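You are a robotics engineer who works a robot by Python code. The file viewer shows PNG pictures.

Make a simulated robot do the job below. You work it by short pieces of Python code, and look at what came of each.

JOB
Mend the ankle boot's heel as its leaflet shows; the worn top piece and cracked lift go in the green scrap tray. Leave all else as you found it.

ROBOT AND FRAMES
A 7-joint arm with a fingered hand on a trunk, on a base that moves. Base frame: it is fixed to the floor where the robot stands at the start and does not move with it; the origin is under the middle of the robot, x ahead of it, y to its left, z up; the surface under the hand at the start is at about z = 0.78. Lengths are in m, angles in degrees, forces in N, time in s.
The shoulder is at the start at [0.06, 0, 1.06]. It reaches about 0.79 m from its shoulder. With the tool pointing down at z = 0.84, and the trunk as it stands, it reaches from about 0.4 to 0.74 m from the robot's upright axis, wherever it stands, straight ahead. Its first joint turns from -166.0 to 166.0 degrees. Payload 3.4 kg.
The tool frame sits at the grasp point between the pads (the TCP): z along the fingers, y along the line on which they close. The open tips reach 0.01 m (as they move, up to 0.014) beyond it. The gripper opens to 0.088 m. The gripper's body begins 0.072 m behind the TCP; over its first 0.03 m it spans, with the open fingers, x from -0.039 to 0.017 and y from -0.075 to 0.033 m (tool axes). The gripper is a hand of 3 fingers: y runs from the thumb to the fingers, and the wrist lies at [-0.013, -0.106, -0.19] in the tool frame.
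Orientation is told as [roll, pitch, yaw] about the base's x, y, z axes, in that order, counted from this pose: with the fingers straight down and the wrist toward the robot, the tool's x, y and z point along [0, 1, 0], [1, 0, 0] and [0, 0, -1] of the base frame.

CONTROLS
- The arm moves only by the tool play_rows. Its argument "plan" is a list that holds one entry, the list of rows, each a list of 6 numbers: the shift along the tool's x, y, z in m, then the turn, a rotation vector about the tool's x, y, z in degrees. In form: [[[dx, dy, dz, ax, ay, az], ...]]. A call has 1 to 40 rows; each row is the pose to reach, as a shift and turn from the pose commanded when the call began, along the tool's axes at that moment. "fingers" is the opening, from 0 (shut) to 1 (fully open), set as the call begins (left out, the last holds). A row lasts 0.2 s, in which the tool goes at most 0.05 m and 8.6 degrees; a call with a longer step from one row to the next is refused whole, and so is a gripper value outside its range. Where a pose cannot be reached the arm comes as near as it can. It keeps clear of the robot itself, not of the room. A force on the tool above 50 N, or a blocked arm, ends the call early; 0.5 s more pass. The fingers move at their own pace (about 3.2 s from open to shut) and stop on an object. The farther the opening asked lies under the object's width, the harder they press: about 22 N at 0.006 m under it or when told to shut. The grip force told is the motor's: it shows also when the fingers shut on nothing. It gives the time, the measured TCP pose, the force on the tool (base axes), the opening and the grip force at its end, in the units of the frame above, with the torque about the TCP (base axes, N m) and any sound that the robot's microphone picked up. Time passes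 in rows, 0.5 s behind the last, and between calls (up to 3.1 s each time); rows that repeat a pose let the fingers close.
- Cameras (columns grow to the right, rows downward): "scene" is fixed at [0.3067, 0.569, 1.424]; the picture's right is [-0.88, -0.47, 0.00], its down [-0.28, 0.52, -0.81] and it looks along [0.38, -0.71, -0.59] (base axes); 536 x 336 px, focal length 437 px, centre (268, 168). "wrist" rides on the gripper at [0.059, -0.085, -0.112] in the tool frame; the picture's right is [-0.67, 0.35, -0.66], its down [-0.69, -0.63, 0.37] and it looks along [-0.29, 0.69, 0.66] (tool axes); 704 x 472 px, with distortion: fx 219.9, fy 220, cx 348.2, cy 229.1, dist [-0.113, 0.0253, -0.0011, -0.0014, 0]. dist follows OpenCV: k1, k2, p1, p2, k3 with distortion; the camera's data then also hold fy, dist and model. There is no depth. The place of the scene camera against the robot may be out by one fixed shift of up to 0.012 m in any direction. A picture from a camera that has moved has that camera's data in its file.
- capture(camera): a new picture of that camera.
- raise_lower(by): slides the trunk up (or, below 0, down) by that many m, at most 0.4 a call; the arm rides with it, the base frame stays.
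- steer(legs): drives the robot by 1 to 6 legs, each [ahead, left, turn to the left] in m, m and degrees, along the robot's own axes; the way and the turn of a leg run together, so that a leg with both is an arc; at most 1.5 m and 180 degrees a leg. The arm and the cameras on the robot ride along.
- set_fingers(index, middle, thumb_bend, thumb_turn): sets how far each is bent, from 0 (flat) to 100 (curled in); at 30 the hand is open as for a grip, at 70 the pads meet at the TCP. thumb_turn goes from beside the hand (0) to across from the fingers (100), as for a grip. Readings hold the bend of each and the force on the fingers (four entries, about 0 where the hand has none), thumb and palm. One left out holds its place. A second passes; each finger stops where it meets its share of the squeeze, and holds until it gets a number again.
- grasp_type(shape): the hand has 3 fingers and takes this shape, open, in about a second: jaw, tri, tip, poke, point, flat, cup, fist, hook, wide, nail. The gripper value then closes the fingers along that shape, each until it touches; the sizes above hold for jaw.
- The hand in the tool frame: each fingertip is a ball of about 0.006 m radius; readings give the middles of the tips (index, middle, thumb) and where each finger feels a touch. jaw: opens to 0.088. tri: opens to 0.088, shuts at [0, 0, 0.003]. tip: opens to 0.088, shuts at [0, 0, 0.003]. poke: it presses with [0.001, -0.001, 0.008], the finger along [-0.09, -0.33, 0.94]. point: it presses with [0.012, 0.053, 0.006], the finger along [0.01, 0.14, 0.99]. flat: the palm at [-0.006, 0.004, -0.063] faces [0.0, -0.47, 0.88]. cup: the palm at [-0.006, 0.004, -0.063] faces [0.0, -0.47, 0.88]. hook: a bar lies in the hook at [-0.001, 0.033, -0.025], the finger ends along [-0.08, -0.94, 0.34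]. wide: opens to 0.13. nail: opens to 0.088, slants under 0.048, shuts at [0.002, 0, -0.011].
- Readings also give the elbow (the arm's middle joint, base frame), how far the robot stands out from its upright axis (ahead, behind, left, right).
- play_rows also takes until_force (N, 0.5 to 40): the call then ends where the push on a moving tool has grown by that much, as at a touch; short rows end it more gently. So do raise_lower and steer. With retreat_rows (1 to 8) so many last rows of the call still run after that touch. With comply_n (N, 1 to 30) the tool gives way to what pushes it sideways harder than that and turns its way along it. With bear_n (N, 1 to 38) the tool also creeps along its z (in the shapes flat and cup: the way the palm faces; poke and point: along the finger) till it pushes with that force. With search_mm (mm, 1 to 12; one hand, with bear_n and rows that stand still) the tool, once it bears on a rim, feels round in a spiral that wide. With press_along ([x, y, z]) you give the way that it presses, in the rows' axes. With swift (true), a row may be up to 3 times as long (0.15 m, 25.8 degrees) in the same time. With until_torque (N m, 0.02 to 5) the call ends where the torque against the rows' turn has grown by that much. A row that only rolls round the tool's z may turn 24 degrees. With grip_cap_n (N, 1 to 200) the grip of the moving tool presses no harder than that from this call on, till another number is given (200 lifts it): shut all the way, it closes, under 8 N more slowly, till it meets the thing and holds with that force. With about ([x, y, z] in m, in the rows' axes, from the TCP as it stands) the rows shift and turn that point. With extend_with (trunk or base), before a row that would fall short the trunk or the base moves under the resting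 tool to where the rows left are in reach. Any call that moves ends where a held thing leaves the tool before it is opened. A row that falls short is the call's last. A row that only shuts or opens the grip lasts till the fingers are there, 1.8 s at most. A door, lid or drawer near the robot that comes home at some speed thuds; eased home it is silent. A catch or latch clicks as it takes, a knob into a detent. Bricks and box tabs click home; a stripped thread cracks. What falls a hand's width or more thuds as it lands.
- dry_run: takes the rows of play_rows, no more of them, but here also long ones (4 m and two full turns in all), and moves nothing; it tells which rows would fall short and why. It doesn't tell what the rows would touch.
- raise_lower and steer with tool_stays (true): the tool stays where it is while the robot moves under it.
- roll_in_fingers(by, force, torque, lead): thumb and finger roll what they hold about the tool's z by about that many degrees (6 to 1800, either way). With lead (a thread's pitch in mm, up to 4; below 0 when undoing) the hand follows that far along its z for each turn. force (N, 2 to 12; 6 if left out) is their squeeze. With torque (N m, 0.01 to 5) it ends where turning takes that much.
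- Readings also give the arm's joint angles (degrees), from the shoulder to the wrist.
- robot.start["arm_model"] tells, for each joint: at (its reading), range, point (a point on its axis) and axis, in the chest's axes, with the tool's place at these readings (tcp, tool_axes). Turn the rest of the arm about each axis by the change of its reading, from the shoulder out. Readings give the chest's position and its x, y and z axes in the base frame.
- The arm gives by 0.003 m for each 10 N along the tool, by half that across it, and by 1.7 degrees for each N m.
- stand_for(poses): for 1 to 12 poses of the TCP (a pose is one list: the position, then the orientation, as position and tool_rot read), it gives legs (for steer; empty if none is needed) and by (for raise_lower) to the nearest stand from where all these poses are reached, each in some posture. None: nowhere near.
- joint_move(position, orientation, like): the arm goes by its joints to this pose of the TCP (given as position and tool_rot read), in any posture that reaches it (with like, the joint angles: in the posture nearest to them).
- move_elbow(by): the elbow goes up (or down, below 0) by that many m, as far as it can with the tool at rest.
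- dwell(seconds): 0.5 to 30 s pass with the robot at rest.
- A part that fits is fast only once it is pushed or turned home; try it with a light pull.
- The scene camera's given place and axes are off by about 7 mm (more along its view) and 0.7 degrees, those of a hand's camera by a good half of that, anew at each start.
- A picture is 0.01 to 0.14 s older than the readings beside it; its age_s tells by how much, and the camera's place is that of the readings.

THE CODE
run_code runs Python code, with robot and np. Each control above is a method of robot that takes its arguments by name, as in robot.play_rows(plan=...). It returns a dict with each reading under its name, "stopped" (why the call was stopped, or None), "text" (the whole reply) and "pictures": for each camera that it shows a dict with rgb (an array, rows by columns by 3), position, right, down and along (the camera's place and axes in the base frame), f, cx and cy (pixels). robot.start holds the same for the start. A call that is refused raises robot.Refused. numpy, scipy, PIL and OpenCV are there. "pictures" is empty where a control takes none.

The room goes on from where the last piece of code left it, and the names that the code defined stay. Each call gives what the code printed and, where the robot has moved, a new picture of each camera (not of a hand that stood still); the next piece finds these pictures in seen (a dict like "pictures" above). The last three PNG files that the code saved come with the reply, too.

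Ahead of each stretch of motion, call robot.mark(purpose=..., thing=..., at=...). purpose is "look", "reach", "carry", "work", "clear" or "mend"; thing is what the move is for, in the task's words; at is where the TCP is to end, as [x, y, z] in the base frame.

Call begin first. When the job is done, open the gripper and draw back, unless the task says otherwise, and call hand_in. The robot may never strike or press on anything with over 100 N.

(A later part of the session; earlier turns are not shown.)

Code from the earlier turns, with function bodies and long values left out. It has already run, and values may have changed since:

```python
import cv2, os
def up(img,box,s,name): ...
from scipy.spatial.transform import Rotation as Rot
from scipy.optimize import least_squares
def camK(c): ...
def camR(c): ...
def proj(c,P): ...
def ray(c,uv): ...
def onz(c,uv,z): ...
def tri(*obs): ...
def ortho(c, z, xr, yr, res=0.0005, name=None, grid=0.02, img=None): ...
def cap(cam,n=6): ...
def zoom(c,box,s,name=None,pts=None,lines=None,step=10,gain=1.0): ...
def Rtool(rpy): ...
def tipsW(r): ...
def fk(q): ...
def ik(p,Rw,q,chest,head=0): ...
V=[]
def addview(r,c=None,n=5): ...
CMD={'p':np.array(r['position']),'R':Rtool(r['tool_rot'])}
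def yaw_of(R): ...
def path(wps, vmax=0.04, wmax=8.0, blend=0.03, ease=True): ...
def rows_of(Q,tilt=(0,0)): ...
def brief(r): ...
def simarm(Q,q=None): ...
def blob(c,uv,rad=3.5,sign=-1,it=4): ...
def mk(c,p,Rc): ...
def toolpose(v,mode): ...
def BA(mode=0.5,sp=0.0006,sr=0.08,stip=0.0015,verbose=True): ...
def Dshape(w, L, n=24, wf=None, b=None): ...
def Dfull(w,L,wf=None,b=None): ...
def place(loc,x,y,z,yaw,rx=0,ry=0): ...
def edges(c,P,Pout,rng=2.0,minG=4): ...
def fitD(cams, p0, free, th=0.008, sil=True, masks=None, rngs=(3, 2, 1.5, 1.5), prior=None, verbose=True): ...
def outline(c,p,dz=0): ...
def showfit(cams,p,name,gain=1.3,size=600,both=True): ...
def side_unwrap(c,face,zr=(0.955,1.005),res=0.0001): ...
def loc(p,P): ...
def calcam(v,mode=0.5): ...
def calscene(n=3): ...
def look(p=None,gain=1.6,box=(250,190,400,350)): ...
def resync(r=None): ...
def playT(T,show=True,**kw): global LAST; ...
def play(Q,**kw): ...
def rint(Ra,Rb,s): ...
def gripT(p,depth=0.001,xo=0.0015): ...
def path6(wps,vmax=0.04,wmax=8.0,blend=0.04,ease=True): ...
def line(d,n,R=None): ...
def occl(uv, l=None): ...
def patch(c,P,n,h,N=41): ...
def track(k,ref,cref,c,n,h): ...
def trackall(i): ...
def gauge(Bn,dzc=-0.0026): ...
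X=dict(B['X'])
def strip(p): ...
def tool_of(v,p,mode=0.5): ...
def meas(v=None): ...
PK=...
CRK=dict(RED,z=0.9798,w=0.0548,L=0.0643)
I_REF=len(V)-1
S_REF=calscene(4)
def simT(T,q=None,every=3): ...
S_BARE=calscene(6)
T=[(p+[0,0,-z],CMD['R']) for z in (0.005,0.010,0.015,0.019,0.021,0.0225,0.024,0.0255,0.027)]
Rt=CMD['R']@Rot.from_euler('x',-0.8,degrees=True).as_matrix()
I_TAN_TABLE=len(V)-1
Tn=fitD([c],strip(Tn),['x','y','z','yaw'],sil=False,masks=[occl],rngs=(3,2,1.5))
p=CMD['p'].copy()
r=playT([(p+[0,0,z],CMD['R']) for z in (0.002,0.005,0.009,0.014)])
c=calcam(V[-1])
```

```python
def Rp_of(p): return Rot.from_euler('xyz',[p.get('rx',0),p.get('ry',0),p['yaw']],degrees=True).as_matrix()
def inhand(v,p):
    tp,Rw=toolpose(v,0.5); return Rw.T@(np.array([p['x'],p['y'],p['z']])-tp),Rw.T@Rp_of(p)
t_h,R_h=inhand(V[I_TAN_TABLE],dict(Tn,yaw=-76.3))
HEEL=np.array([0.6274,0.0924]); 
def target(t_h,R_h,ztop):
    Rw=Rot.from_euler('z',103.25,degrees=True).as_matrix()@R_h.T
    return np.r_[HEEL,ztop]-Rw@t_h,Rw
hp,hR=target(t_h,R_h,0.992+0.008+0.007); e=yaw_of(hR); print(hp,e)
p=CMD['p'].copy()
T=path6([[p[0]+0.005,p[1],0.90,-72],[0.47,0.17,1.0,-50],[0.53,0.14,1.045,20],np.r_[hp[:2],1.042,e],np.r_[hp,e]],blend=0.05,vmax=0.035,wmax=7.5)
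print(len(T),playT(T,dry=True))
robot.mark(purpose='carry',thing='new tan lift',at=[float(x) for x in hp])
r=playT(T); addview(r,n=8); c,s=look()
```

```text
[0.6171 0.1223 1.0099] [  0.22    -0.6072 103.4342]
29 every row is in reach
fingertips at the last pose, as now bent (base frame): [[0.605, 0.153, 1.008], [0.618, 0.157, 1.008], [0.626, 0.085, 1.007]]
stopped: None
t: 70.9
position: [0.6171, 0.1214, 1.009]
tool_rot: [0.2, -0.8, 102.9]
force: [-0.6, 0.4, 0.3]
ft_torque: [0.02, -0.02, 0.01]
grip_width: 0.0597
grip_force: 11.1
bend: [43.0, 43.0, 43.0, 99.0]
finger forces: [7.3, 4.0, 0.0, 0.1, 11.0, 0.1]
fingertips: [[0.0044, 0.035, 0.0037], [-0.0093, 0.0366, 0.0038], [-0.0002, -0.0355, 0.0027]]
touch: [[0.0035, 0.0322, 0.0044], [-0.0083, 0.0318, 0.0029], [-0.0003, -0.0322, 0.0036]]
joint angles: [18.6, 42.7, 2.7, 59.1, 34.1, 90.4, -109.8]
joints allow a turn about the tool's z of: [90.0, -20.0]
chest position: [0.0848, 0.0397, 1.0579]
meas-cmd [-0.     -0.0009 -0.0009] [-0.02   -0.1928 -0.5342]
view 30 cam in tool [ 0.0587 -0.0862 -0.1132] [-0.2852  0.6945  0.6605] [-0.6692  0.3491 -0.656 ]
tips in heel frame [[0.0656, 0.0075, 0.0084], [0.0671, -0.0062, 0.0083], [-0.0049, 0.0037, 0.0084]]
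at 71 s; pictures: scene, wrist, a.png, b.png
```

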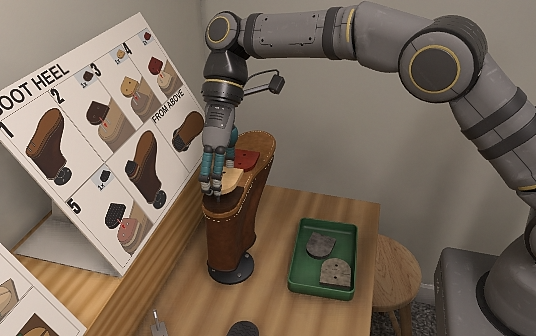

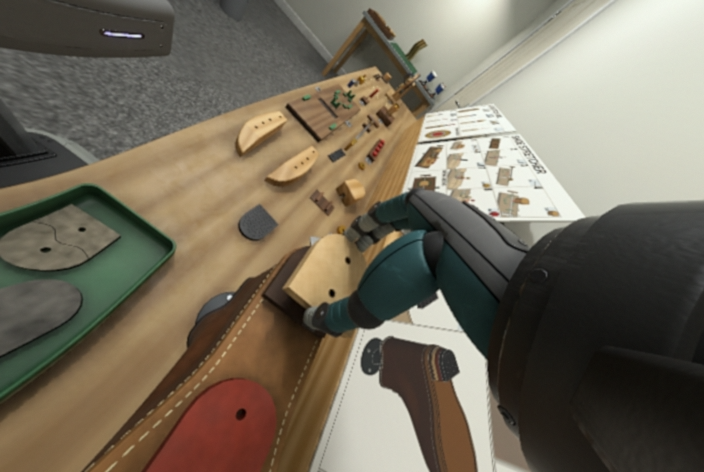

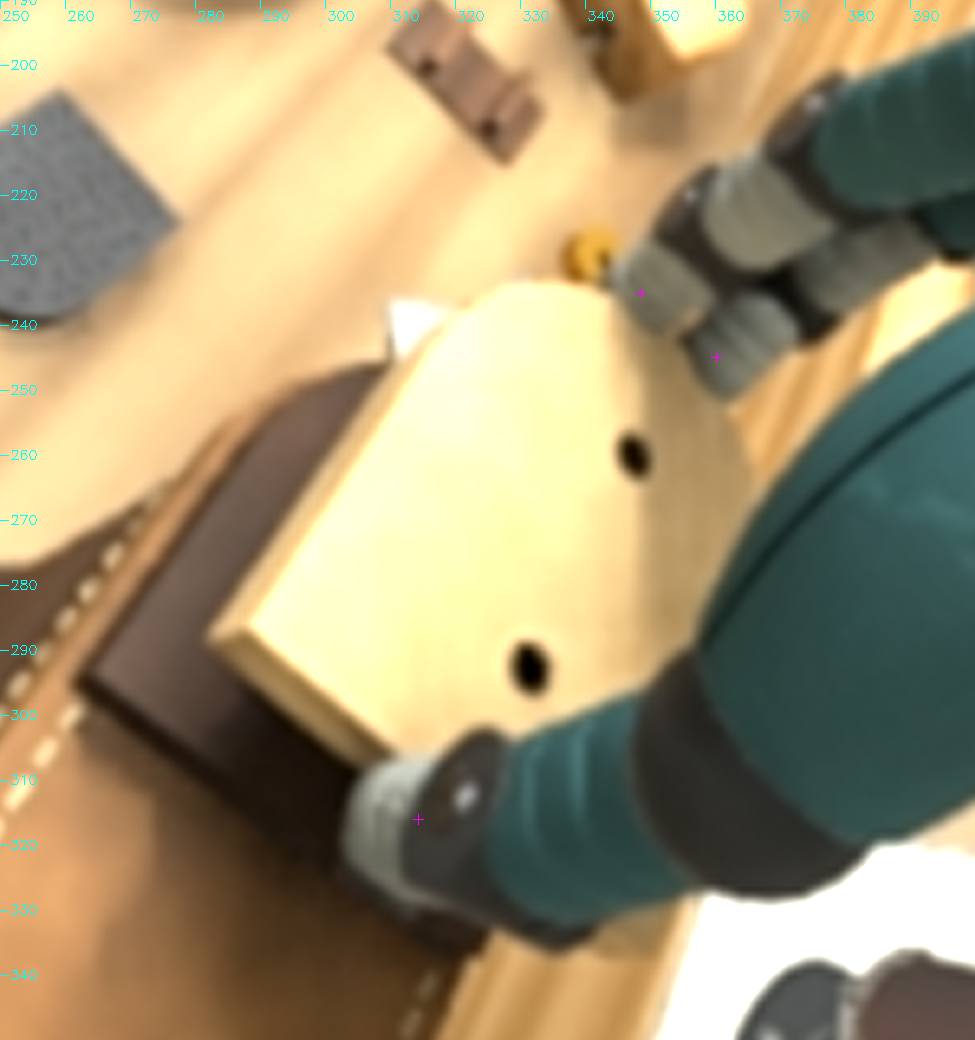

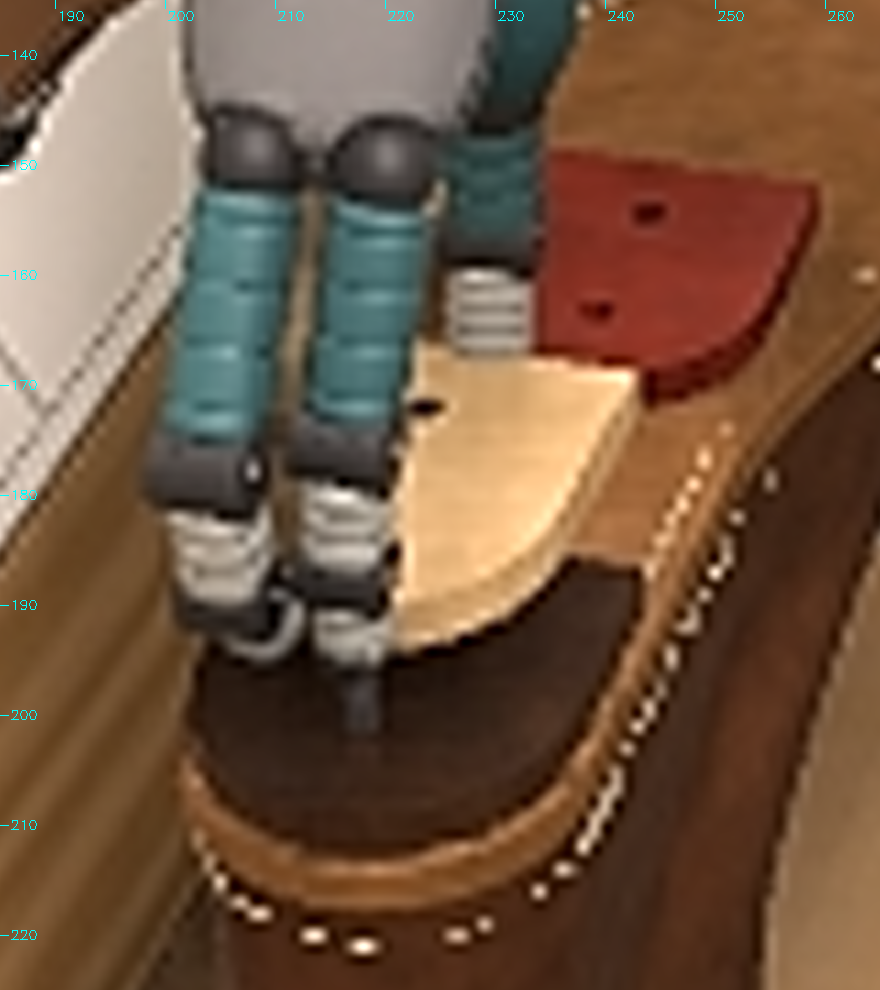

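```python
CREF=calcam(V[I_REF]); EZ=np.array([0,0,1.])
def onplane(c,uv,P0,n):
    v=ray(c,uv); return c['position']+v*((P0-c['position'])@n)/(v@n)
Lp=np.array([X[k] for k in ('cross','icon','ar2','ar5','lh1','lh2','p2a','p2b','T')]); nL=np.linalg.svd(Lp-Lp.mean(0))[2][2]; L0=Lp.mean(0)
FE=[]
for uv in [(250,305),(238,321),(224,339),(208,359),(190,380),(170,402),(150,422),(127,442),(305,355),(296,378),(287,402),(280,425),(272,450)]: FE.append((onz(CREF,uv,0.964),EZ,0.006))
for uv in [(373,345),(372,367),(385,340),(382,384),(450,352),(455,372),(435,378),(430,346),(400,392),(420,455),(465,420)]: FE.append((onplane(CREF,uv,L0,nL),nL,0.009))
for k in ('h1','h2','h3','g1','g2','g3'): FE.append((X[k],EZ,0.008))
for uv,z in [((322,200),0.785),((174,240),0.803),((85,181),0.803),((322,138),0.79),((289,101),0.79)]: FE.append((onz(CREF,uv,z),EZ,0.012))
def hp_(a): return a-cv2.GaussianBlur(a,(0,0),8)
def trk(P,n,h,c):
    a,e1,e2=patch(CREF,P,n,h*1.4,57); b,_,_=patch(c,P,n,h*1.4,57)
    if a is None or b is None: return None
    m=cv2.matchTemplate(hp_(b),hp_(a)[8:-8,8:-8],cv2.TM_CCOEFF_NORMED); j,i=np.unravel_index(m.argmax(),m.shape)
    if m.max()<0.8 or min(i,j)==0 or max(i,j)==16: return None
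    di=0.5*(m[j,i-1]-m[j,i+1])/(m[j,i-1]-2*m[j,i]+m[j,i+1]); dj=0.5*(m[j-1,i]-m[j+1,i])/(m[j-1,i]-2*m[j,i]+m[j+1,i])
    return proj(c,P+(e1*(i+di-8)+e2*(j+dj-8))*h/20)[0]
def reloc(v,verbose=True):
    c0=calcam(v); c=c0
    for it in range(3):
        ob=[(P,trk(P,n,h,c)) for P,n,h in FE]; ob=[o for o in ob if o[1] is not None]
        Ps=np.array([o[0] for o in ob]); U=np.array([o[1] for o in ob])
        g=lambda x: mk(c0,c0['position']+x[:3],Rot.from_rotvec(x[3:]).as_matrix()@camR(c0).T)
        s=least_squares(lambda x:np.r_[(proj(g(x),Ps)-U).ravel(),x[:3]/0.001*0.1,x[3:]/0.003*0.1],np.zeros(6),loss='cauchy',f_scale=0.2,x_scale=0.001); c=g(s.x)
    if verbose: print('reloc n',len(ob),'med',np.median(np.abs(s.fun)).round(3),'d mm',(s.x[:3]*1000).round(2),'deg',np.degrees(s.x[3:]).round(2))
    return c
HF=dict(x=HEEL[0],y=HEEL[1],z=0,yaw=103.25)
def mm(P): return (loc(HF,P)*1000).round(2)
RC={i:reloc(V[i]) for i in (11,12,13,14,15,18,19,20,21,22,30)}
# pin tips by triangulation over views
def bright(c,uv,rad=2.5): return blob(c,uv,rad,sign=1)
for nm,obs in (('front',[(11,(314.3,295)),(12,(336.5,286)),(14,(334,288.6)),(18,(320,294.2)),(21,(334.2,288.5))]),('rear',[(11,(330.5,265)),(12,(351.7,253)),(14,(349.7,255)),(18,(336.4,263)),(21,(350,255.5))])):
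    print(nm,[mm(onz(RC[i],bright(RC[i],uv),0.991))[:2].tolist() for i,uv in obs])
print('scene pins',mm(onz(S_BARE,bright(S_BARE,(223.3,181.2),1.8),0.991)),mm(onz(S_BARE,bright(S_BARE,(217,191.4),1.8),0.991)))
def holes(c,g=((334,288),(350,255))):
    return blob(c,g[0],5.5),blob(c,g[1],4.5)
def holes3d(c,g):
    a,b=holes(c,g); zs=np.linspace(0.96,1.03,141); d=[np.linalg.norm(onz(c,a,z)-onz(c,b,z)) for z in zs]; z=np.interp(-0.030,-np.array(d),zs); return a,b,z
for i,z in ((15,None),(22,None),(30,None)):
    a,b,z=holes3d(RC[i],((334,288),(350,255)) if i<30 else ((331.5,292.7),(347.5,260)))
    print(i,a,b,'z from spacing',round(z,4),'cam z',RC[i]['position'][2].round(4))
for i in RC: print(i,mm(RC[i]['position']))
zoom(S_REF,(195,155,255,215),14,'a.png',gain=1.3); zoom(s,(195,155,255,215),14,'b.png',gain=1.1); S30=s
```

```text
reloc n 32 med 0.045 d mm [-0.59  0.45 -0.2 ] deg [ 0.08 -0.12 -0.06]
reloc n 31 med 0.051 d mm [-0.2   0.37  0.23] deg [ 0.03 -0.08 -0.02]
reloc n 31 med 0.066 d mm [ 0.17  0.51 -0.35] deg [ 0.03 -0.08 -0.01]
reloc n 31 med 0.045 d mm [ 0.4   0.35 -0.34] deg [ 0.04 -0.05 -0.  ]
reloc n 32 med 0.059 d mm [ 0.23  0.81 -0.61] deg [ 0.09 -0.04 -0.03]
reloc n 32 med 0.059 d mm [ 0.69 -0.09 -0.33] deg [ 0.08 -0.01  0.03]
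reloc n 28 med 0.058 d mm [ 0.16  0.34 -0.33] deg [0.07 0.01 0.01]
reloc n 28 med 0.074 d mm [ 0.15  0.39 -0.39] deg [0.05 0.01 0.02]
reloc n 31 med 0.038 d mm [ 0.08  0.66 -0.75] deg [ 0.04  0.03 -0.  ]
reloc n 32 med 0.002 d mm [ 0. -0.  0.] deg [ 0. -0.  0.]
reloc n 32 med 0.044 d mm [ 0.25 -0.09 -0.42] deg [-0.03 -0.02  0.08]
front [[17.31, -0.45], [17.47, -0.7], [17.28, -0.72], [17.19, -0.64], [17.31, -0.67]]
rear [[47.27, -0.14], [47.2, -0.46], [47.38, -0.64], [47.23, -0.58], [42.18, 3.08]]
scene pins [ 18.89   1.44 991.  ] [ 46.11   0.89 991.  ]
15 [333.8383 287.8634] [349.6542 254.4663] z from spacing 1.0086 cam z 1.1215
22 [334.3695 289.2499] [350.572  255.8277] z from spacing 1.0069 cam z 1.1192
30 [331.5669 292.8693] [347.7334 260.1543] z from spacing 1.0076 cam z 1.1228
11 [ -52.38   61.16 1128.83]
12 [ -53.2    59.26 1102.15]
13 [ -52.01   59.71 1101.93]
14 [ -51.95   59.59 1104.68]
15 [ -51.72   59.87 1121.46]
18 [ -52.71   61.56 1123.04]
19 [ -52.48   60.47 1093.79]
20 [ -52.09   60.58 1094.23]
21 [ -52.72   59.99 1105.42]
22 [ -52.5    60.78 1119.17]
30 [ -55.82   62.15 1122.79]
at 71 s; pictures: a.png, b.png
```

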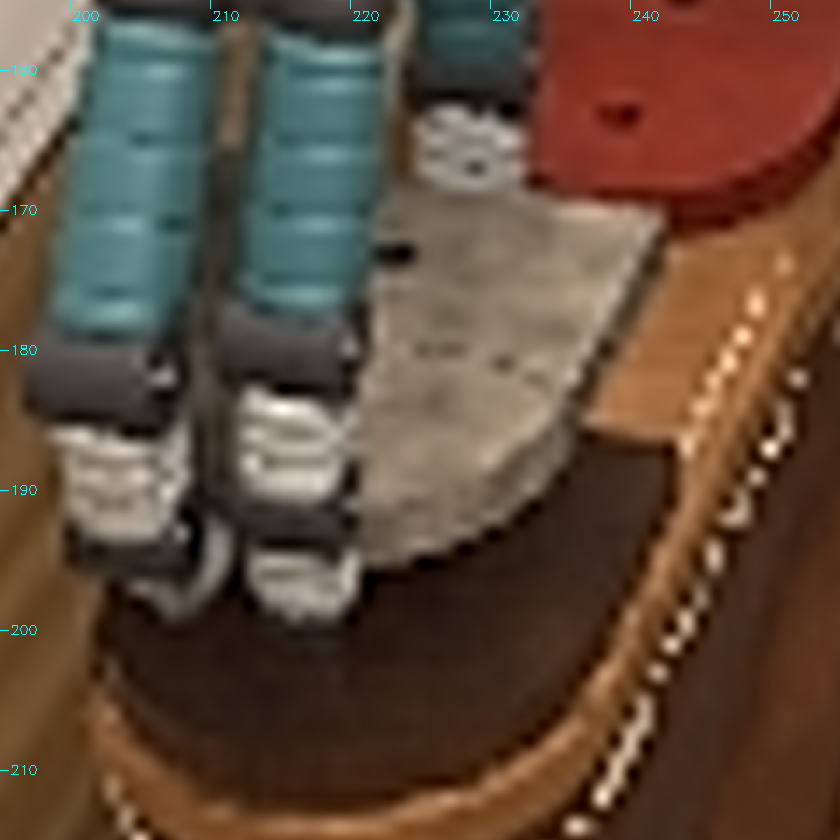

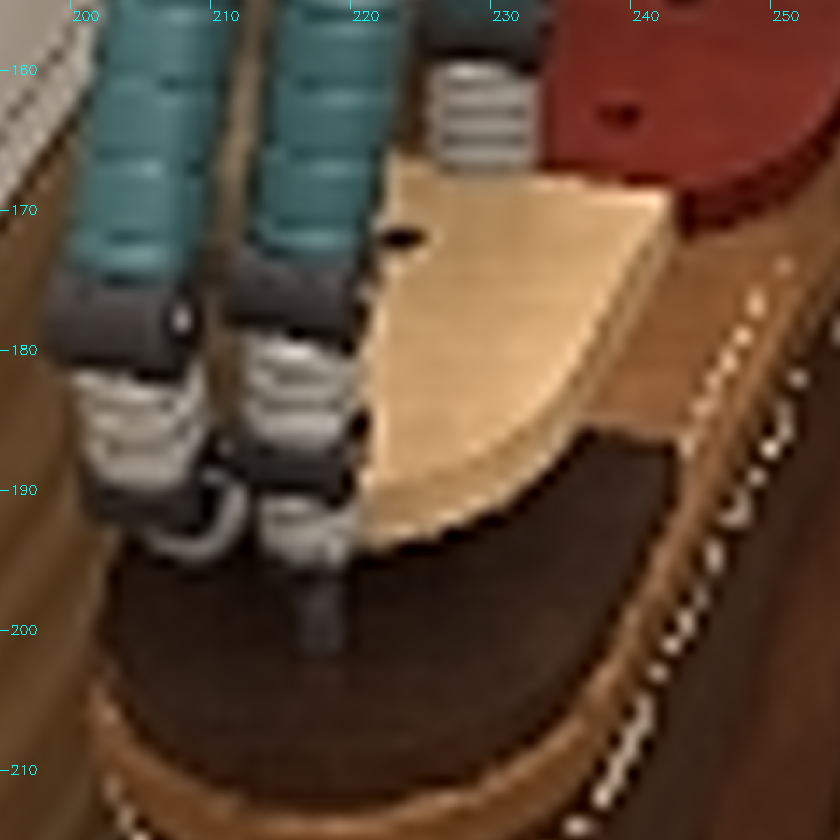

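```python
def tocam(c,P): return camR(c)@(P-c['position'])
def fromcam(c,q): return c['position']+camR(c).T@q
a22,b22=holes(RC[22]); a30,b30=holes(RC[30],((331.5,292.7),(347.5,260)))
sa22=np.array([222.95,173.0]); sa30=np.array([223.6,171.95])
P22,e22=tri((RC[22],a22),(S_REF,sa22)); P30,e30=tri((RC[30],a30),(S30,sa30)); print(mm(P22),e22,mm(P30),e30)
for z22 in (P22[2],1.0060):
    A=onz(RC[22],a22,z22); Bh=onz(RC[22],b22,z22)
    print('z22',z22,[ (i,mm(fromcam(RC[i],tocam(RC[22],A))),mm(fromcam(RC[i],tocam(RC[22],Bh)))) for i in (20,21,22)])
    z30=z22+P30[2]-P22[2]; print('  now',mm(onz(RC[30],a30,z30)),mm(onz(RC[30],b30,z30)))
print(tri((RC[18],bright(RC[18],(320,294.2))),(S_BARE,bright(S_BARE,(223.3,181.2),1.8))))
msk=lambda uv,l:(uv[:,0]>222)&~((uv[:,1]<169)&(uv[:,0]<234))
F30=fitD([RC[30],S30],dict(CRK,z=1.007),['x','y','z','yaw','rx','ry'],sil=[False,True],masks=[occl,msk],rngs=(2,1.5,1.2)); print(mm([F30['x'],F30['y'],F30['z']])); showfit([RC[30],S30],F30,'a.png',size=800,gain=1.1)
F22=fitD([RC[22],S_REF],dict(CRK,z=1.0055),['x','y','z','yaw','rx','ry'],sil=[False,True],masks=[occl,msk],rngs=(2,1.5,1.2)); print(mm([F22['x'],F22['y'],F22['z']])); showfit([RC[22],S_REF],F22,'b.png',size=800,gain=1.4)
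```

```text
[  16.02    0.76 1006.32] [array([-0.5, -0.3]), array([-0.2, -0.1])] [  13.75    0.87 1007.  ] [array([-0.9, -0.4]), array([-0.3, -0.2])]
z22 1.006320278810207 [(20, array([ 16.65,   0.19, 981.42]), array([ 46.8 ,  -0.06, 981.44])), (21, array([ 15.93,  -0.4 , 992.56]), array([ 46.08,  -0.68, 992.57])), (22, array([  16.12,    0.35, 1006.32]), array([  46.27,    0.07, 1006.32]))]
  now [  13.92    0.17 1007.  ] [  44.07   -0.56 1007.  ]
z22 1.006 [(20, array([ 16.84,   0.02, 981.1 ]), array([ 47.08,  -0.23, 981.12])), (21, array([ 16.12,  -0.57, 992.24]), array([ 46.36,  -0.85, 992.25])), (22, array([  16.32,    0.18, 1006.  ]), array([  46.55,   -0.11, 1006.  ]))]
  now [  14.12   -0.   1006.68] [  44.35   -0.73 1006.68]
(array([0.6234, 0.1093, 0.9902]), [array([-1.2, -0.6]), array([-0.5, -0.3])])
{'dw': 0.0, 'db': 0.0, 'rx': -17.4126, 'ry': 1.2221, 'th': 0.008, 'x': 0.6267, 'y': 0.0914, 'z': 1.0137, 'yaw': 102.2034, 'w': 0.0548, 'L': 0.0643} rms 0.39 38
[  -0.85    0.91 1013.7 ]
{'dw': 0.0, 'db': 0.0, 'rx': -5.4483, 'ry': 0.0749, 'th': 0.008, 'x': 0.6272, 'y': 0.0932, 'z': 1.0074, 'yaw': 103.4527, 'w': 0.0548, 'L': 0.0643} rms 0.43 39
[   0.78    0.02 1007.39]
at 71 s; pictures: a.png, b.png
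```

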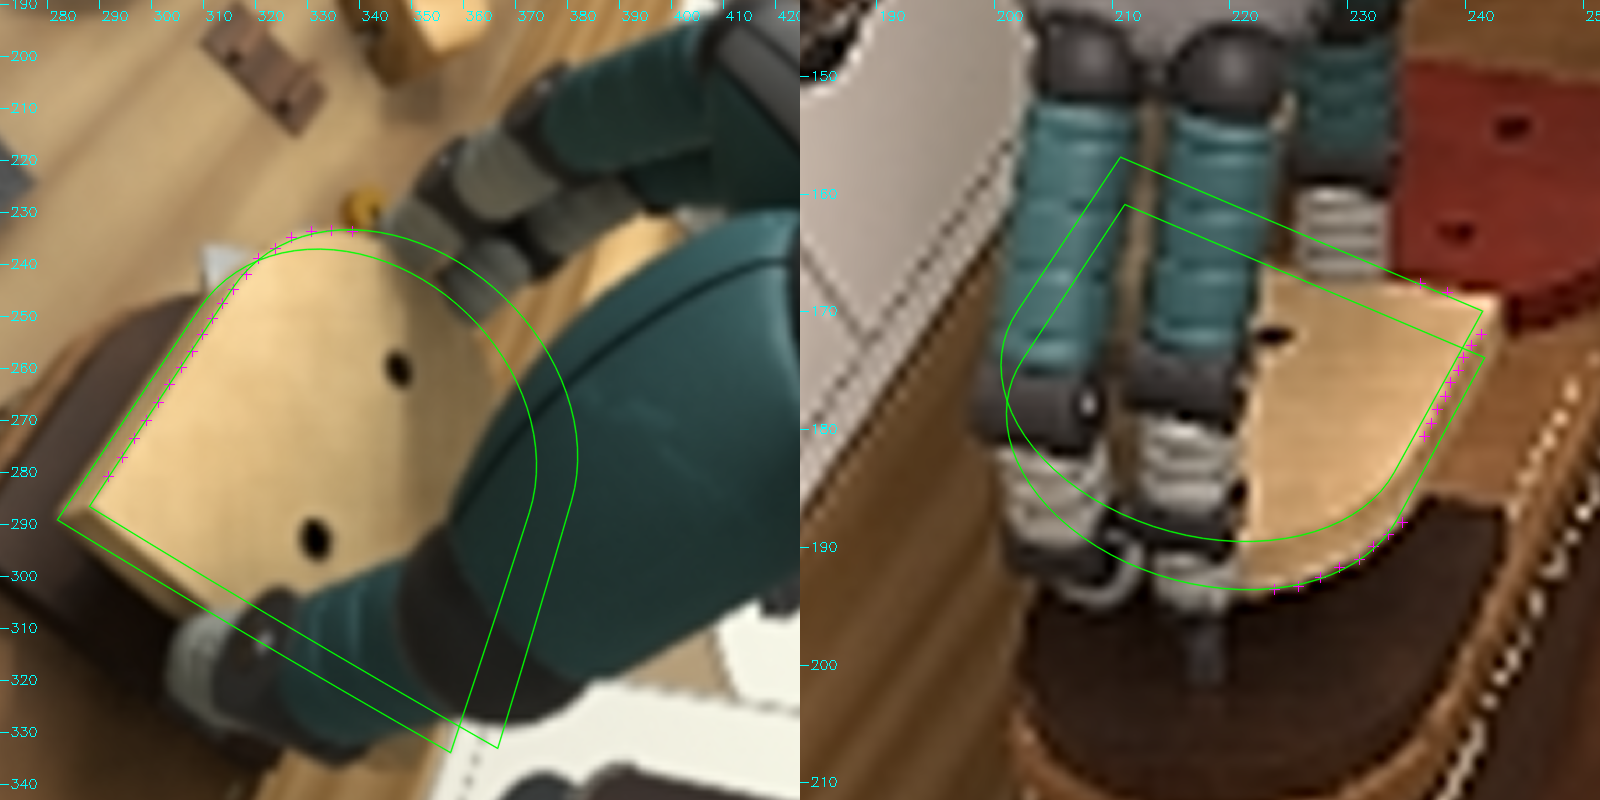

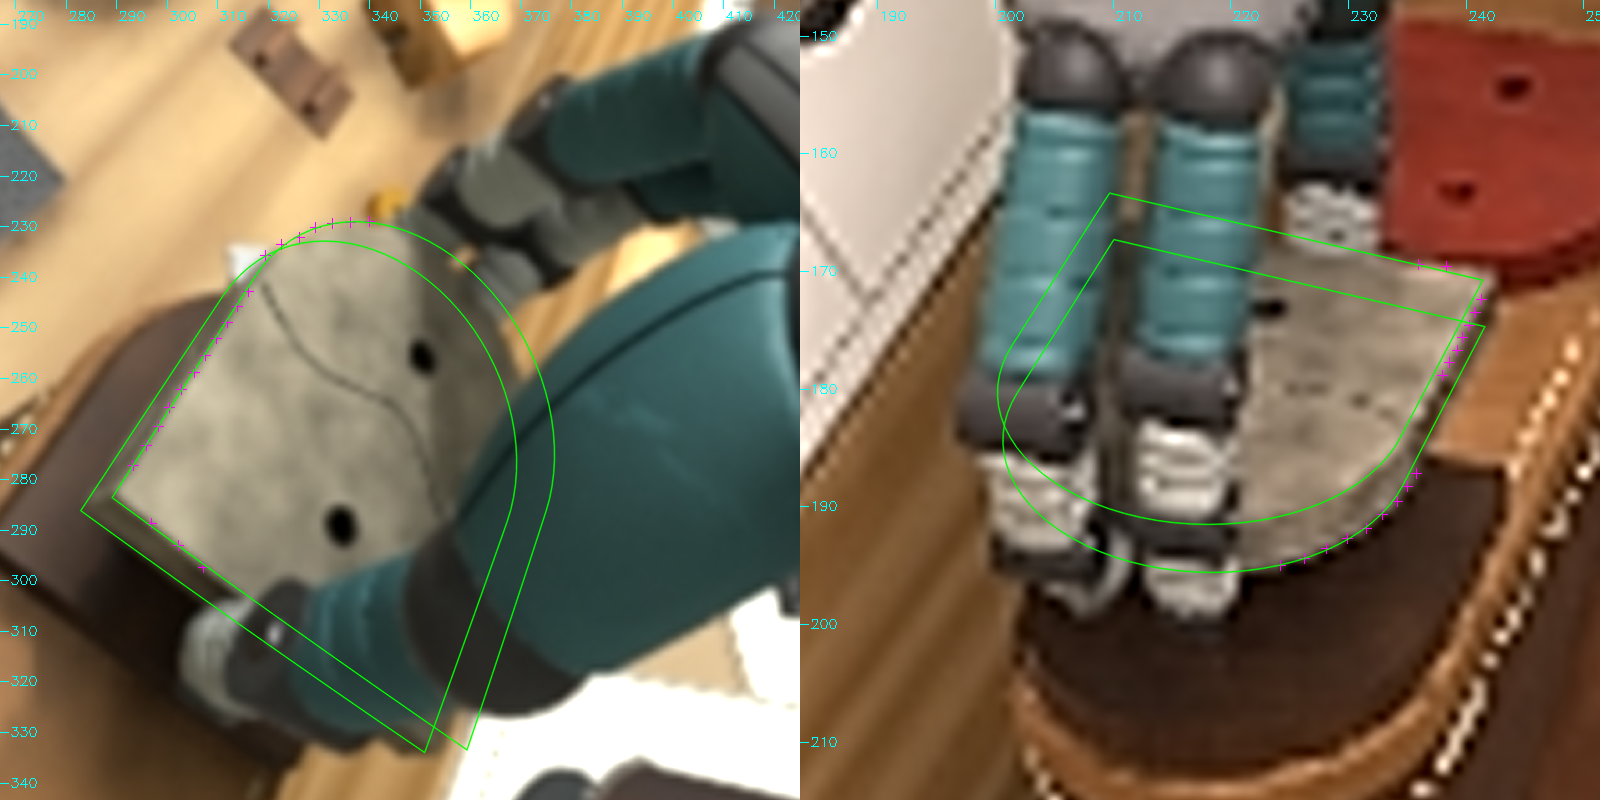

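```python
AXH=np.array([np.cos(np.radians(103.25)),np.sin(np.radians(103.25)),0]); XH=np.array([-AXH[1],AXH[0],0])
PINS=np.array([[16.3,-0.15],[46.4,-0.3]])
HC=[tocam(RC[30],onz(RC[30],a30,1.007)),tocam(RC[30],onz(RC[30],b30,1.007))]; HPIX=(a30,b30)
def where(i=None):
    c=reloc(V[-1 if i is None else i]); H=np.array([mm(fromcam(c,q)) for q in HC]); 
    d=(PINS-H[:,:2]); dy=np.degrees((d[1,1]-d[0,1])/30)
    print('holes',H.tolist(),'need mm',d.mean(0).round(2),'yaw',round(dy,2))
    if HPIX is not None: print('hole px drift',[(u-w).round(2) for u,w in zip(holes(c,HPIX),HPIX)])
    return d.mean(0)/1000,dy,c
def nudge(da,ds,dyaw,dz,n=2,**kw):
    return playT(line(AXH*da+XH*ds+[0,0,dz],n,Rot.from_euler('z',dyaw,degrees=True).as_matrix()@CMD['R']),**kw)
robot.mark(purpose='carry',thing='new tan lift',at=[0.6166,0.1237,0.983])
r=nudge(0.00235,0,1.0,-0.004); addview(r); where()
```

```text
stopped: None
t: 71.7
position: [0.6177, 0.1226, 1.0051]
tool_rot: [0.3, -1.3, 104.1]
force: [0.0, -0.2, -0.1]
ft_torque: [0.01, 0.01, 0.0]
grip_width: 0.0597
grip_force: 11.1
bend: [43.0, 43.0, 43.0, 99.0]
finger forces: [7.4, 4.1, 0.0, 0.1, 11.0, 0.0]
fingertips: [[0.0044, 0.035, 0.0037], [-0.0093, 0.0366, 0.0038], [-0.0002, -0.0355, 0.0027]]
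touch: [[0.0026, 0.0318, 0.0029], [-0.0079, 0.0319, 0.0032], [0.0001, -0.0321, 0.0023]]
joint angles: [18.6, 43.6, 3.0, 58.3, 34.1, 91.0, -110.4]
joints allow a turn about the tool's z of: [90.0, -20.0]
chest position: [0.0848, 0.0397, 1.0579]
meas-cmd [ 0.0011 -0.002  -0.0008] [ 0.08   -0.6928 -0.3342]
view 31 cam in tool [ 0.0589 -0.0849 -0.1135] [-0.2862  0.6931  0.6615] [-0.6701  0.3488 -0.6552]
reloc n 32 med 0.059 d mm [-0.23  0.27  0.25] deg [-0.02 -0.07 -0.02]
holes [[15.92, -0.81, 1003.79], [46.08, -0.98, 1004.03]] need mm [0.35 0.67] yaw 0.04
hole px drift [array([-0.01, -0.02]), array([-0.03, -0.01])]
at 72 s; pictures: scene, wrist
```

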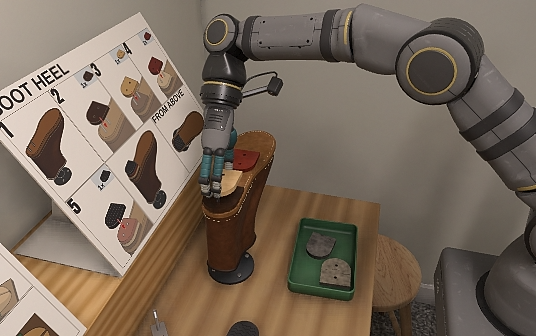

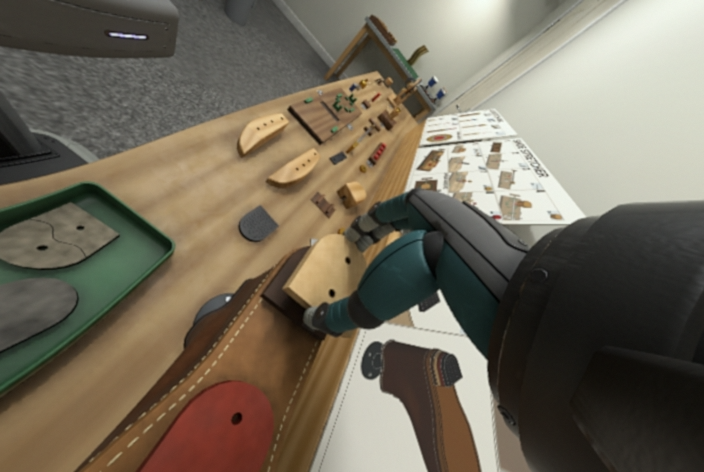

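```python
p=CMD['p']+AXH*0.00035+XH*0.0007
T=[(p+[0,0,-z],CMD['R']) for z in (0.001,0.002,0.003,0.004,0.005,0.006,0.0075,0.009,0.011,0.013)]
r=playT(T,until_force=4); addview(r); where(); look(gain=1.2)
```

```text
stopped: None
t: 74.4
position: [0.6171, 0.1235, 0.9931]
tool_rot: [0.3, -1.3, 104.0]
force: [0.3, -0.9, 0.1]
ft_torque: [0.02, 0.0, 0.01]
grip_width: 0.0587
grip_force: 10.9
bend: [44.0, 43.0, 44.0, 99.0]
finger forces: [7.4, 3.8, 0.1, 0.0, 10.9, 0.0]
fingertips: [[0.0046, 0.0339, 0.0043], [-0.0091, 0.0346, 0.0034], [0.0, -0.0362, 0.0023]]
touch: [[0.0043, 0.0313, 0.0036], [-0.0079, 0.0309, 0.0034], [0.0001, -0.0321, 0.0031]]
joint angles: [18.6, 43.7, 3.1, 60.6, 34.0, 89.1, -111.7]
joints allow a turn about the tool's z of: [90.0, -30.0]
chest position: [0.0848, 0.0398, 1.0579]
meas-cmd [ 0.0013 -0.0013  0.0002] [ 0.08   -0.6928 -0.4342]
view 32 cam in tool [ 0.06   -0.0866 -0.1132] [-0.2859  0.694   0.6608] [-0.6689  0.3492 -0.6562]
reloc n 31 med 0.054 d mm [-0.29  1.   -0.65] deg [-0.03  0.01  0.03]
holes [[16.93, 0.27, 990.67], [47.08, 0.08, 990.93]] need mm [-0.65 -0.4 ] yaw 0.08
hole px drift [array([-0.55,  1.44]), array([-0.59, -1.66])]
tips in heel frame [[0.0665, 0.0079, -0.0078], [0.0673, -0.0058, -0.007], [-0.0036, 0.0028, -0.0074]]
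at 74 s; pictures: scene, wrist, a.png, b.png
```

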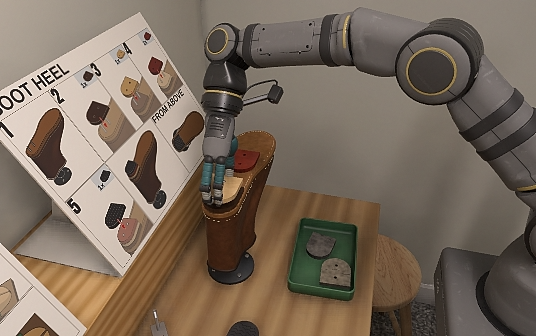

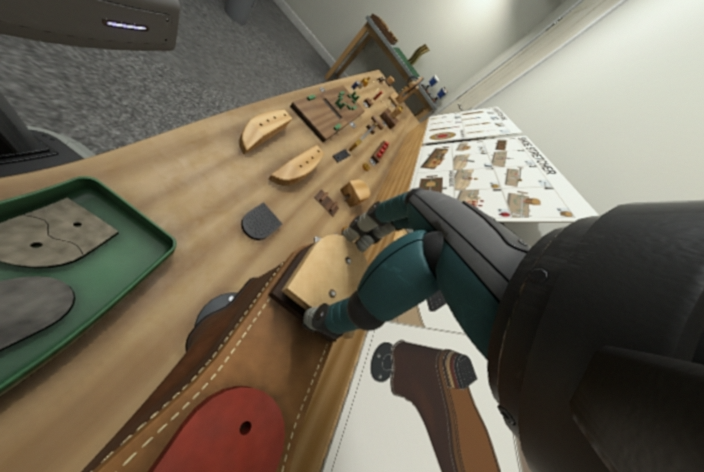

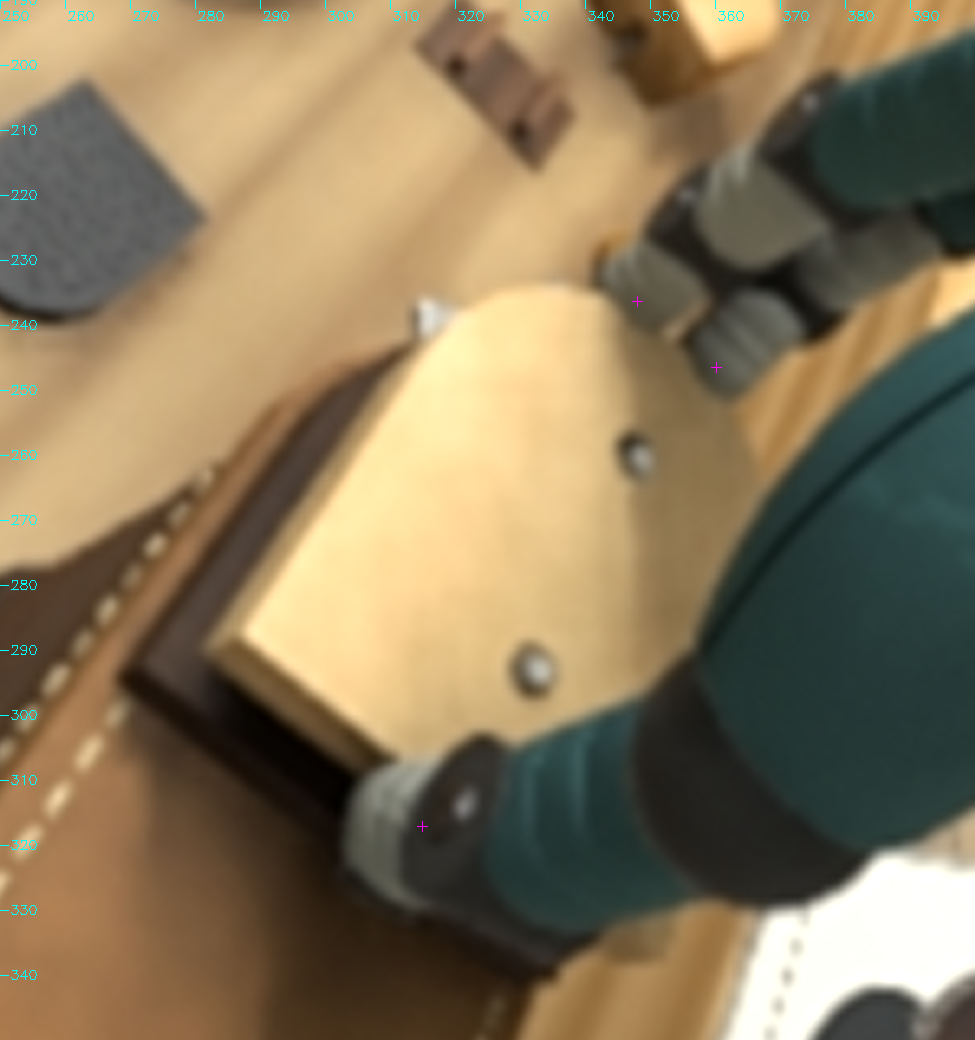

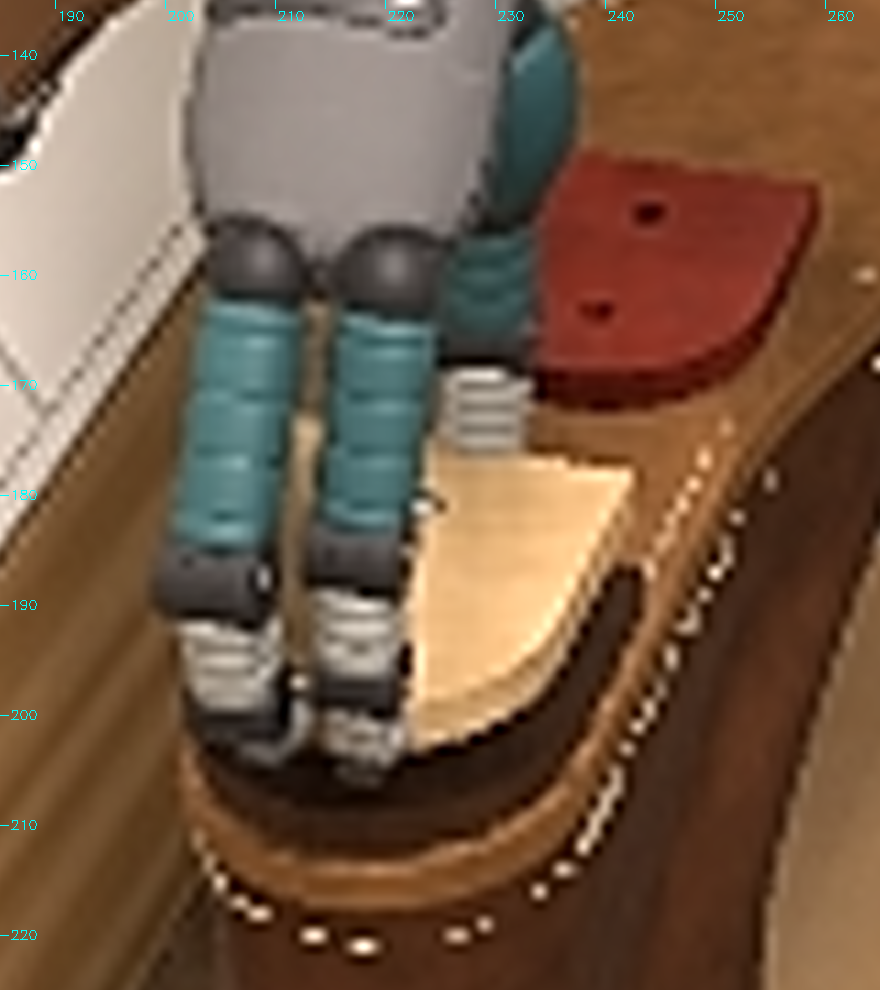

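```python
HPIX=None
robot.mark(purpose='work',thing='new tan lift',at=[0.617,0.1235,0.982])
p=CMD['p']-AXH*0.0003-XH*0.0002
T=[(p+[0,0,-z],CMD['R']) for z in (0.003,0.006,0.0085,0.010,0.011,0.012,0.013,0.014,0.015)]
r=playT(T,until_force=10); addview(r); where(); look(CRK,gain=1.2)
```

```text
stopped: None
t: 76.4
position: [0.6166, 0.1226, 0.9817]
tool_rot: [0.2, -1.2, 104.0]
force: [0.6, -0.9, 6.4]
ft_torque: [0.01, -0.03, -0.01]
grip_width: 0.0578
grip_force: 10.7
bend: [44.0, 44.0, 44.0, 99.0]
finger forces: [6.7, 3.8, 0.0, 0.1, 11.1, 0.0]
fingertips: [[0.0046, 0.0339, 0.0043], [-0.0091, 0.0346, 0.0034], [0.0, -0.0362, 0.0023]]
touch: [[0.0042, 0.0311, 0.0034], [-0.0077, 0.0312, 0.0034], [-0.0003, -0.0317, 0.0018]]
joint angles: [18.6, 44.3, 3.2, 61.8, 33.9, 87.4, -112.7]
joints allow a turn about the tool's z of: [90.0, -30.0]
chest position: [0.0843, 0.0396, 1.058]
meas-cmd [ 0.0005 -0.0019  0.0038] [-0.02   -0.5928 -0.4342]
view 33 cam in tool [ 0.0583 -0.0856 -0.1114] [-0.2842  0.6946  0.6609] [-0.6694  0.3497 -0.6554]
reloc n 28 med 0.054 d mm [-0.33  0.95 -0.05] deg [-0.02 -0.01  0.01]
holes [[16.7, 0.19, 979.02], [46.86, 0.01, 979.23]] need mm [-0.43 -0.32] yaw 0.06
tips in heel frame [[0.0658, 0.0086, -0.0193], [0.0666, -0.0051, -0.0184], [-0.0043, 0.0034, -0.0188]]
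at 76 s; pictures: scene, wrist, a.png, b.png
```

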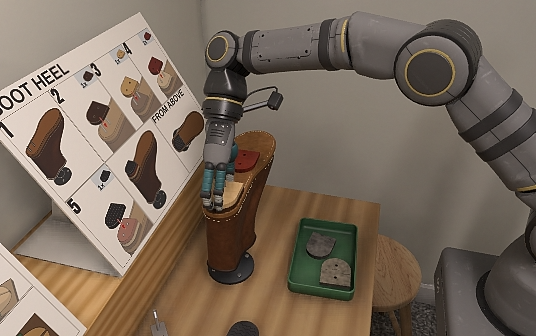

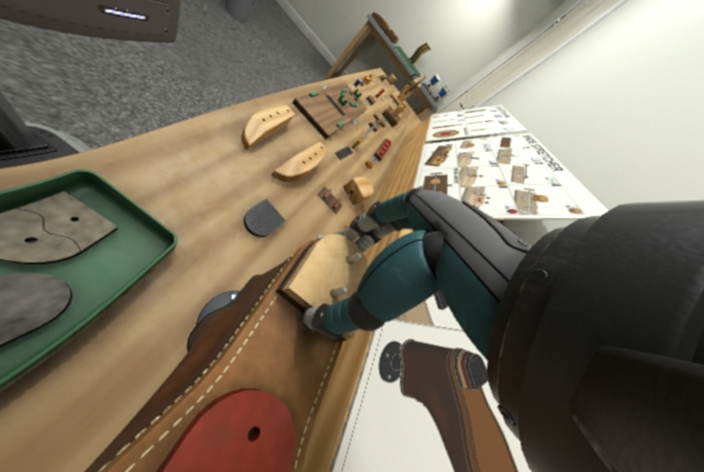

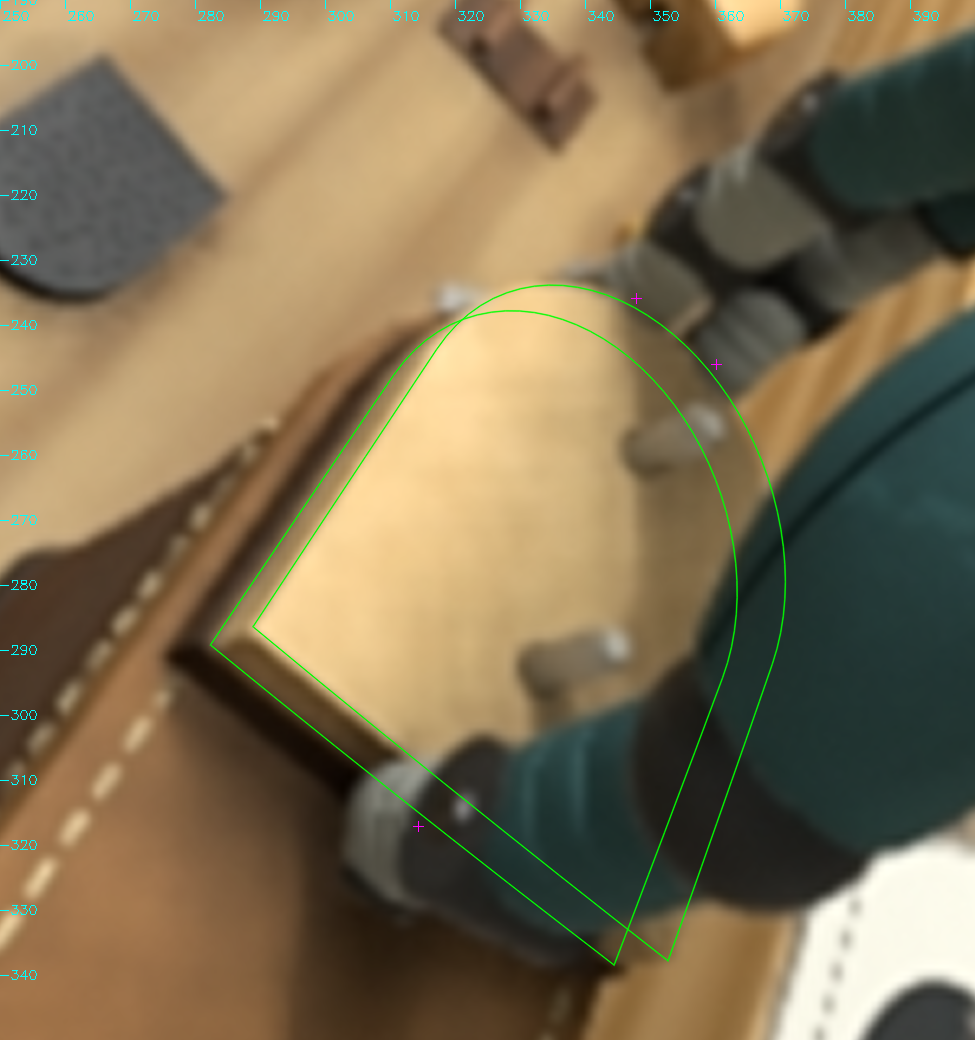

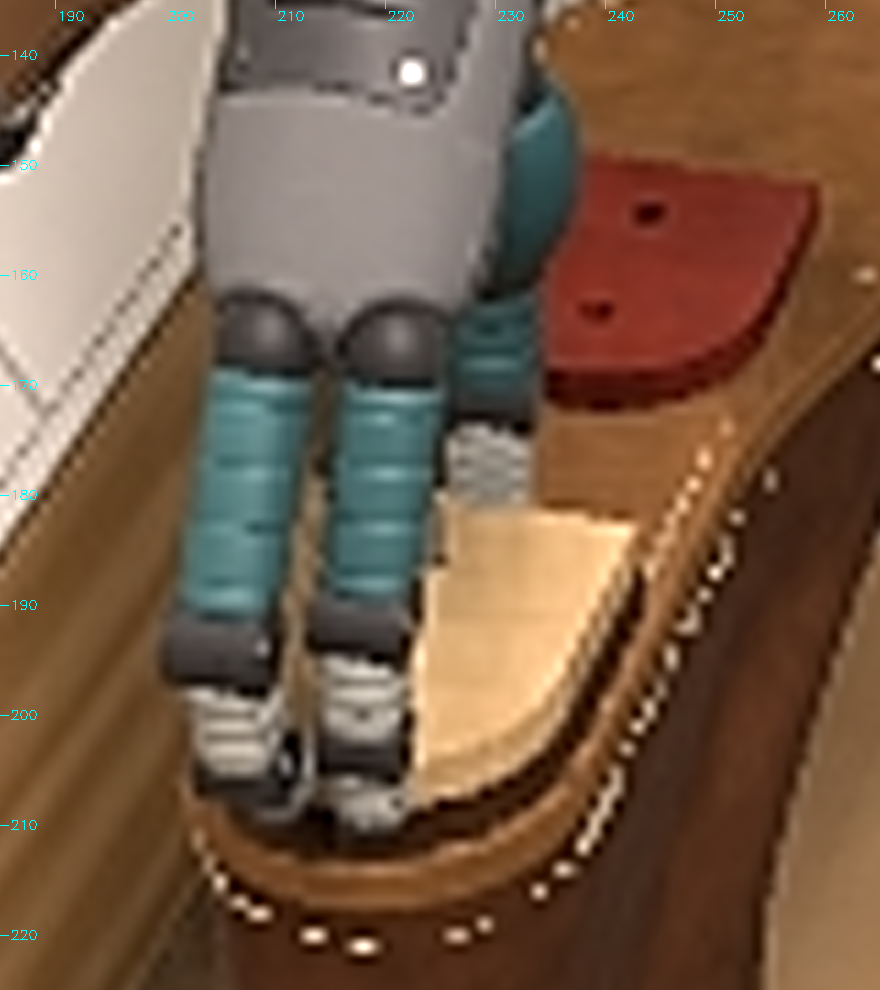

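```python
robot.mark(purpose='clear',thing='new tan lift',at=[float(x) for x in CMD['p']+[0,0,0.004]])
r=playT(line([0,0,0.004],2),fingers=0.84,show=False); print(r['grip_width'],r['force'],r['finger forces']); addview(r)
assert r['grip_width']>0.07
gp,gR=gripT(dict(strip(PK),yaw=103.7),depth=-0.002,xo=0.002); gR=gR@Rot.from_euler('x',-0.7,degrees=True).as_matrix(); e=yaw_of(gR); print(gp,e)
p=CMD['p'].copy(); h=gp-[0.0015,0.0,0]
T=path6([np.r_[p[:2],1.024,yaw_of(CMD['R'])],np.r_[h[:2],1.02,e],np.r_[h[:2],0.992,e]],vmax=0.03,blend=0.018)
print(playT(T,dry=True))
robot.mark(purpose='reach',thing='red lift',at=[float(x) for x in gp])
r=playT(T); addview(r); c,s=look(gain=1.3)
Pn=fitD([c],strip(PK),['x','y','z','yaw'],sil=True,masks=[occl],rngs=(4,3,2,1.5)); print(tool_of(V[-1],Pn)); showfit([c],Pn,'c.png',size=800,gain=1.4)
```

```text
meas-cmd [ 0.0011 -0.0019  0.0005] [ 0.08   -0.6928 -0.4342]
0.0738 [0.0, -0.3, -0.1] [0.0, 0.1, 0.0, 0.0, 0.1, 0.1]
view 34 cam in tool [ 0.059  -0.0836 -0.1123] [-0.2841  0.6935  0.662 ] [-0.67    0.3504 -0.6545]
[0.6442 0.0153 0.9737] [  0.   -0.7 103.7]
every row is in reach
fingertips at the last pose, as now bent (base frame): [[0.628, 0.054, 0.988], [0.642, 0.056, 0.989], [0.654, -0.029, 0.988]]
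stopped: None
t: 79.6
position: [0.6429, 0.013, 0.9891]
tool_rot: [0.2, -1.1, 103.5]
force: [0.9, 0.0, 0.3]
ft_torque: [-0.03, -0.01, 0.01]
grip_width: 0.0735
grip_force: 0.1
bend: [36.0, 37.0, 37.0, 98.0]
finger forces: [0.1, 0.0, 0.0, 0.0, 0.1, 0.1]
fingertips: [[0.0048, 0.0421, 0.0043], [-0.0087, 0.0419, 0.0037], [-0.0004, -0.0437, 0.002]]
joint angles: [28.8, 62.2, 2.5, 29.1, 32.3, 106.0, -113.3]
joints allow a turn about the tool's z of: [230.0, 0.0]
chest position: [0.0848, 0.0395, 1.0579]
meas-cmd [ 0.0002 -0.0023 -0.0029] [ 0.2 -0.4 -0.2]
view 35 cam in tool [ 0.0595 -0.0865 -0.1135] [-0.2849  0.6966  0.6585] [-0.669   0.3475 -0.657 ]
tips in heel frame [[-0.0387, 0.0086, -0.0118], [-0.0389, -0.0049, -0.0112], [-0.1245, 0.0035, -0.0112]]
{'dw': 0.0, 'db': 0.0, 'rx': 0.0, 'ry': 0.0, 'th': 0.008, 'x': 0.6525, 'y': -0.0136, 'z': 0.9701, 'yaw': 104.3706, 'w': 0.0523, 'L': 0.0631} rms 0.12 34
[-0.0034 -0.028   0.0193]
at 80 s; pictures: scene, wrist, a.png, b.png, c.png
```

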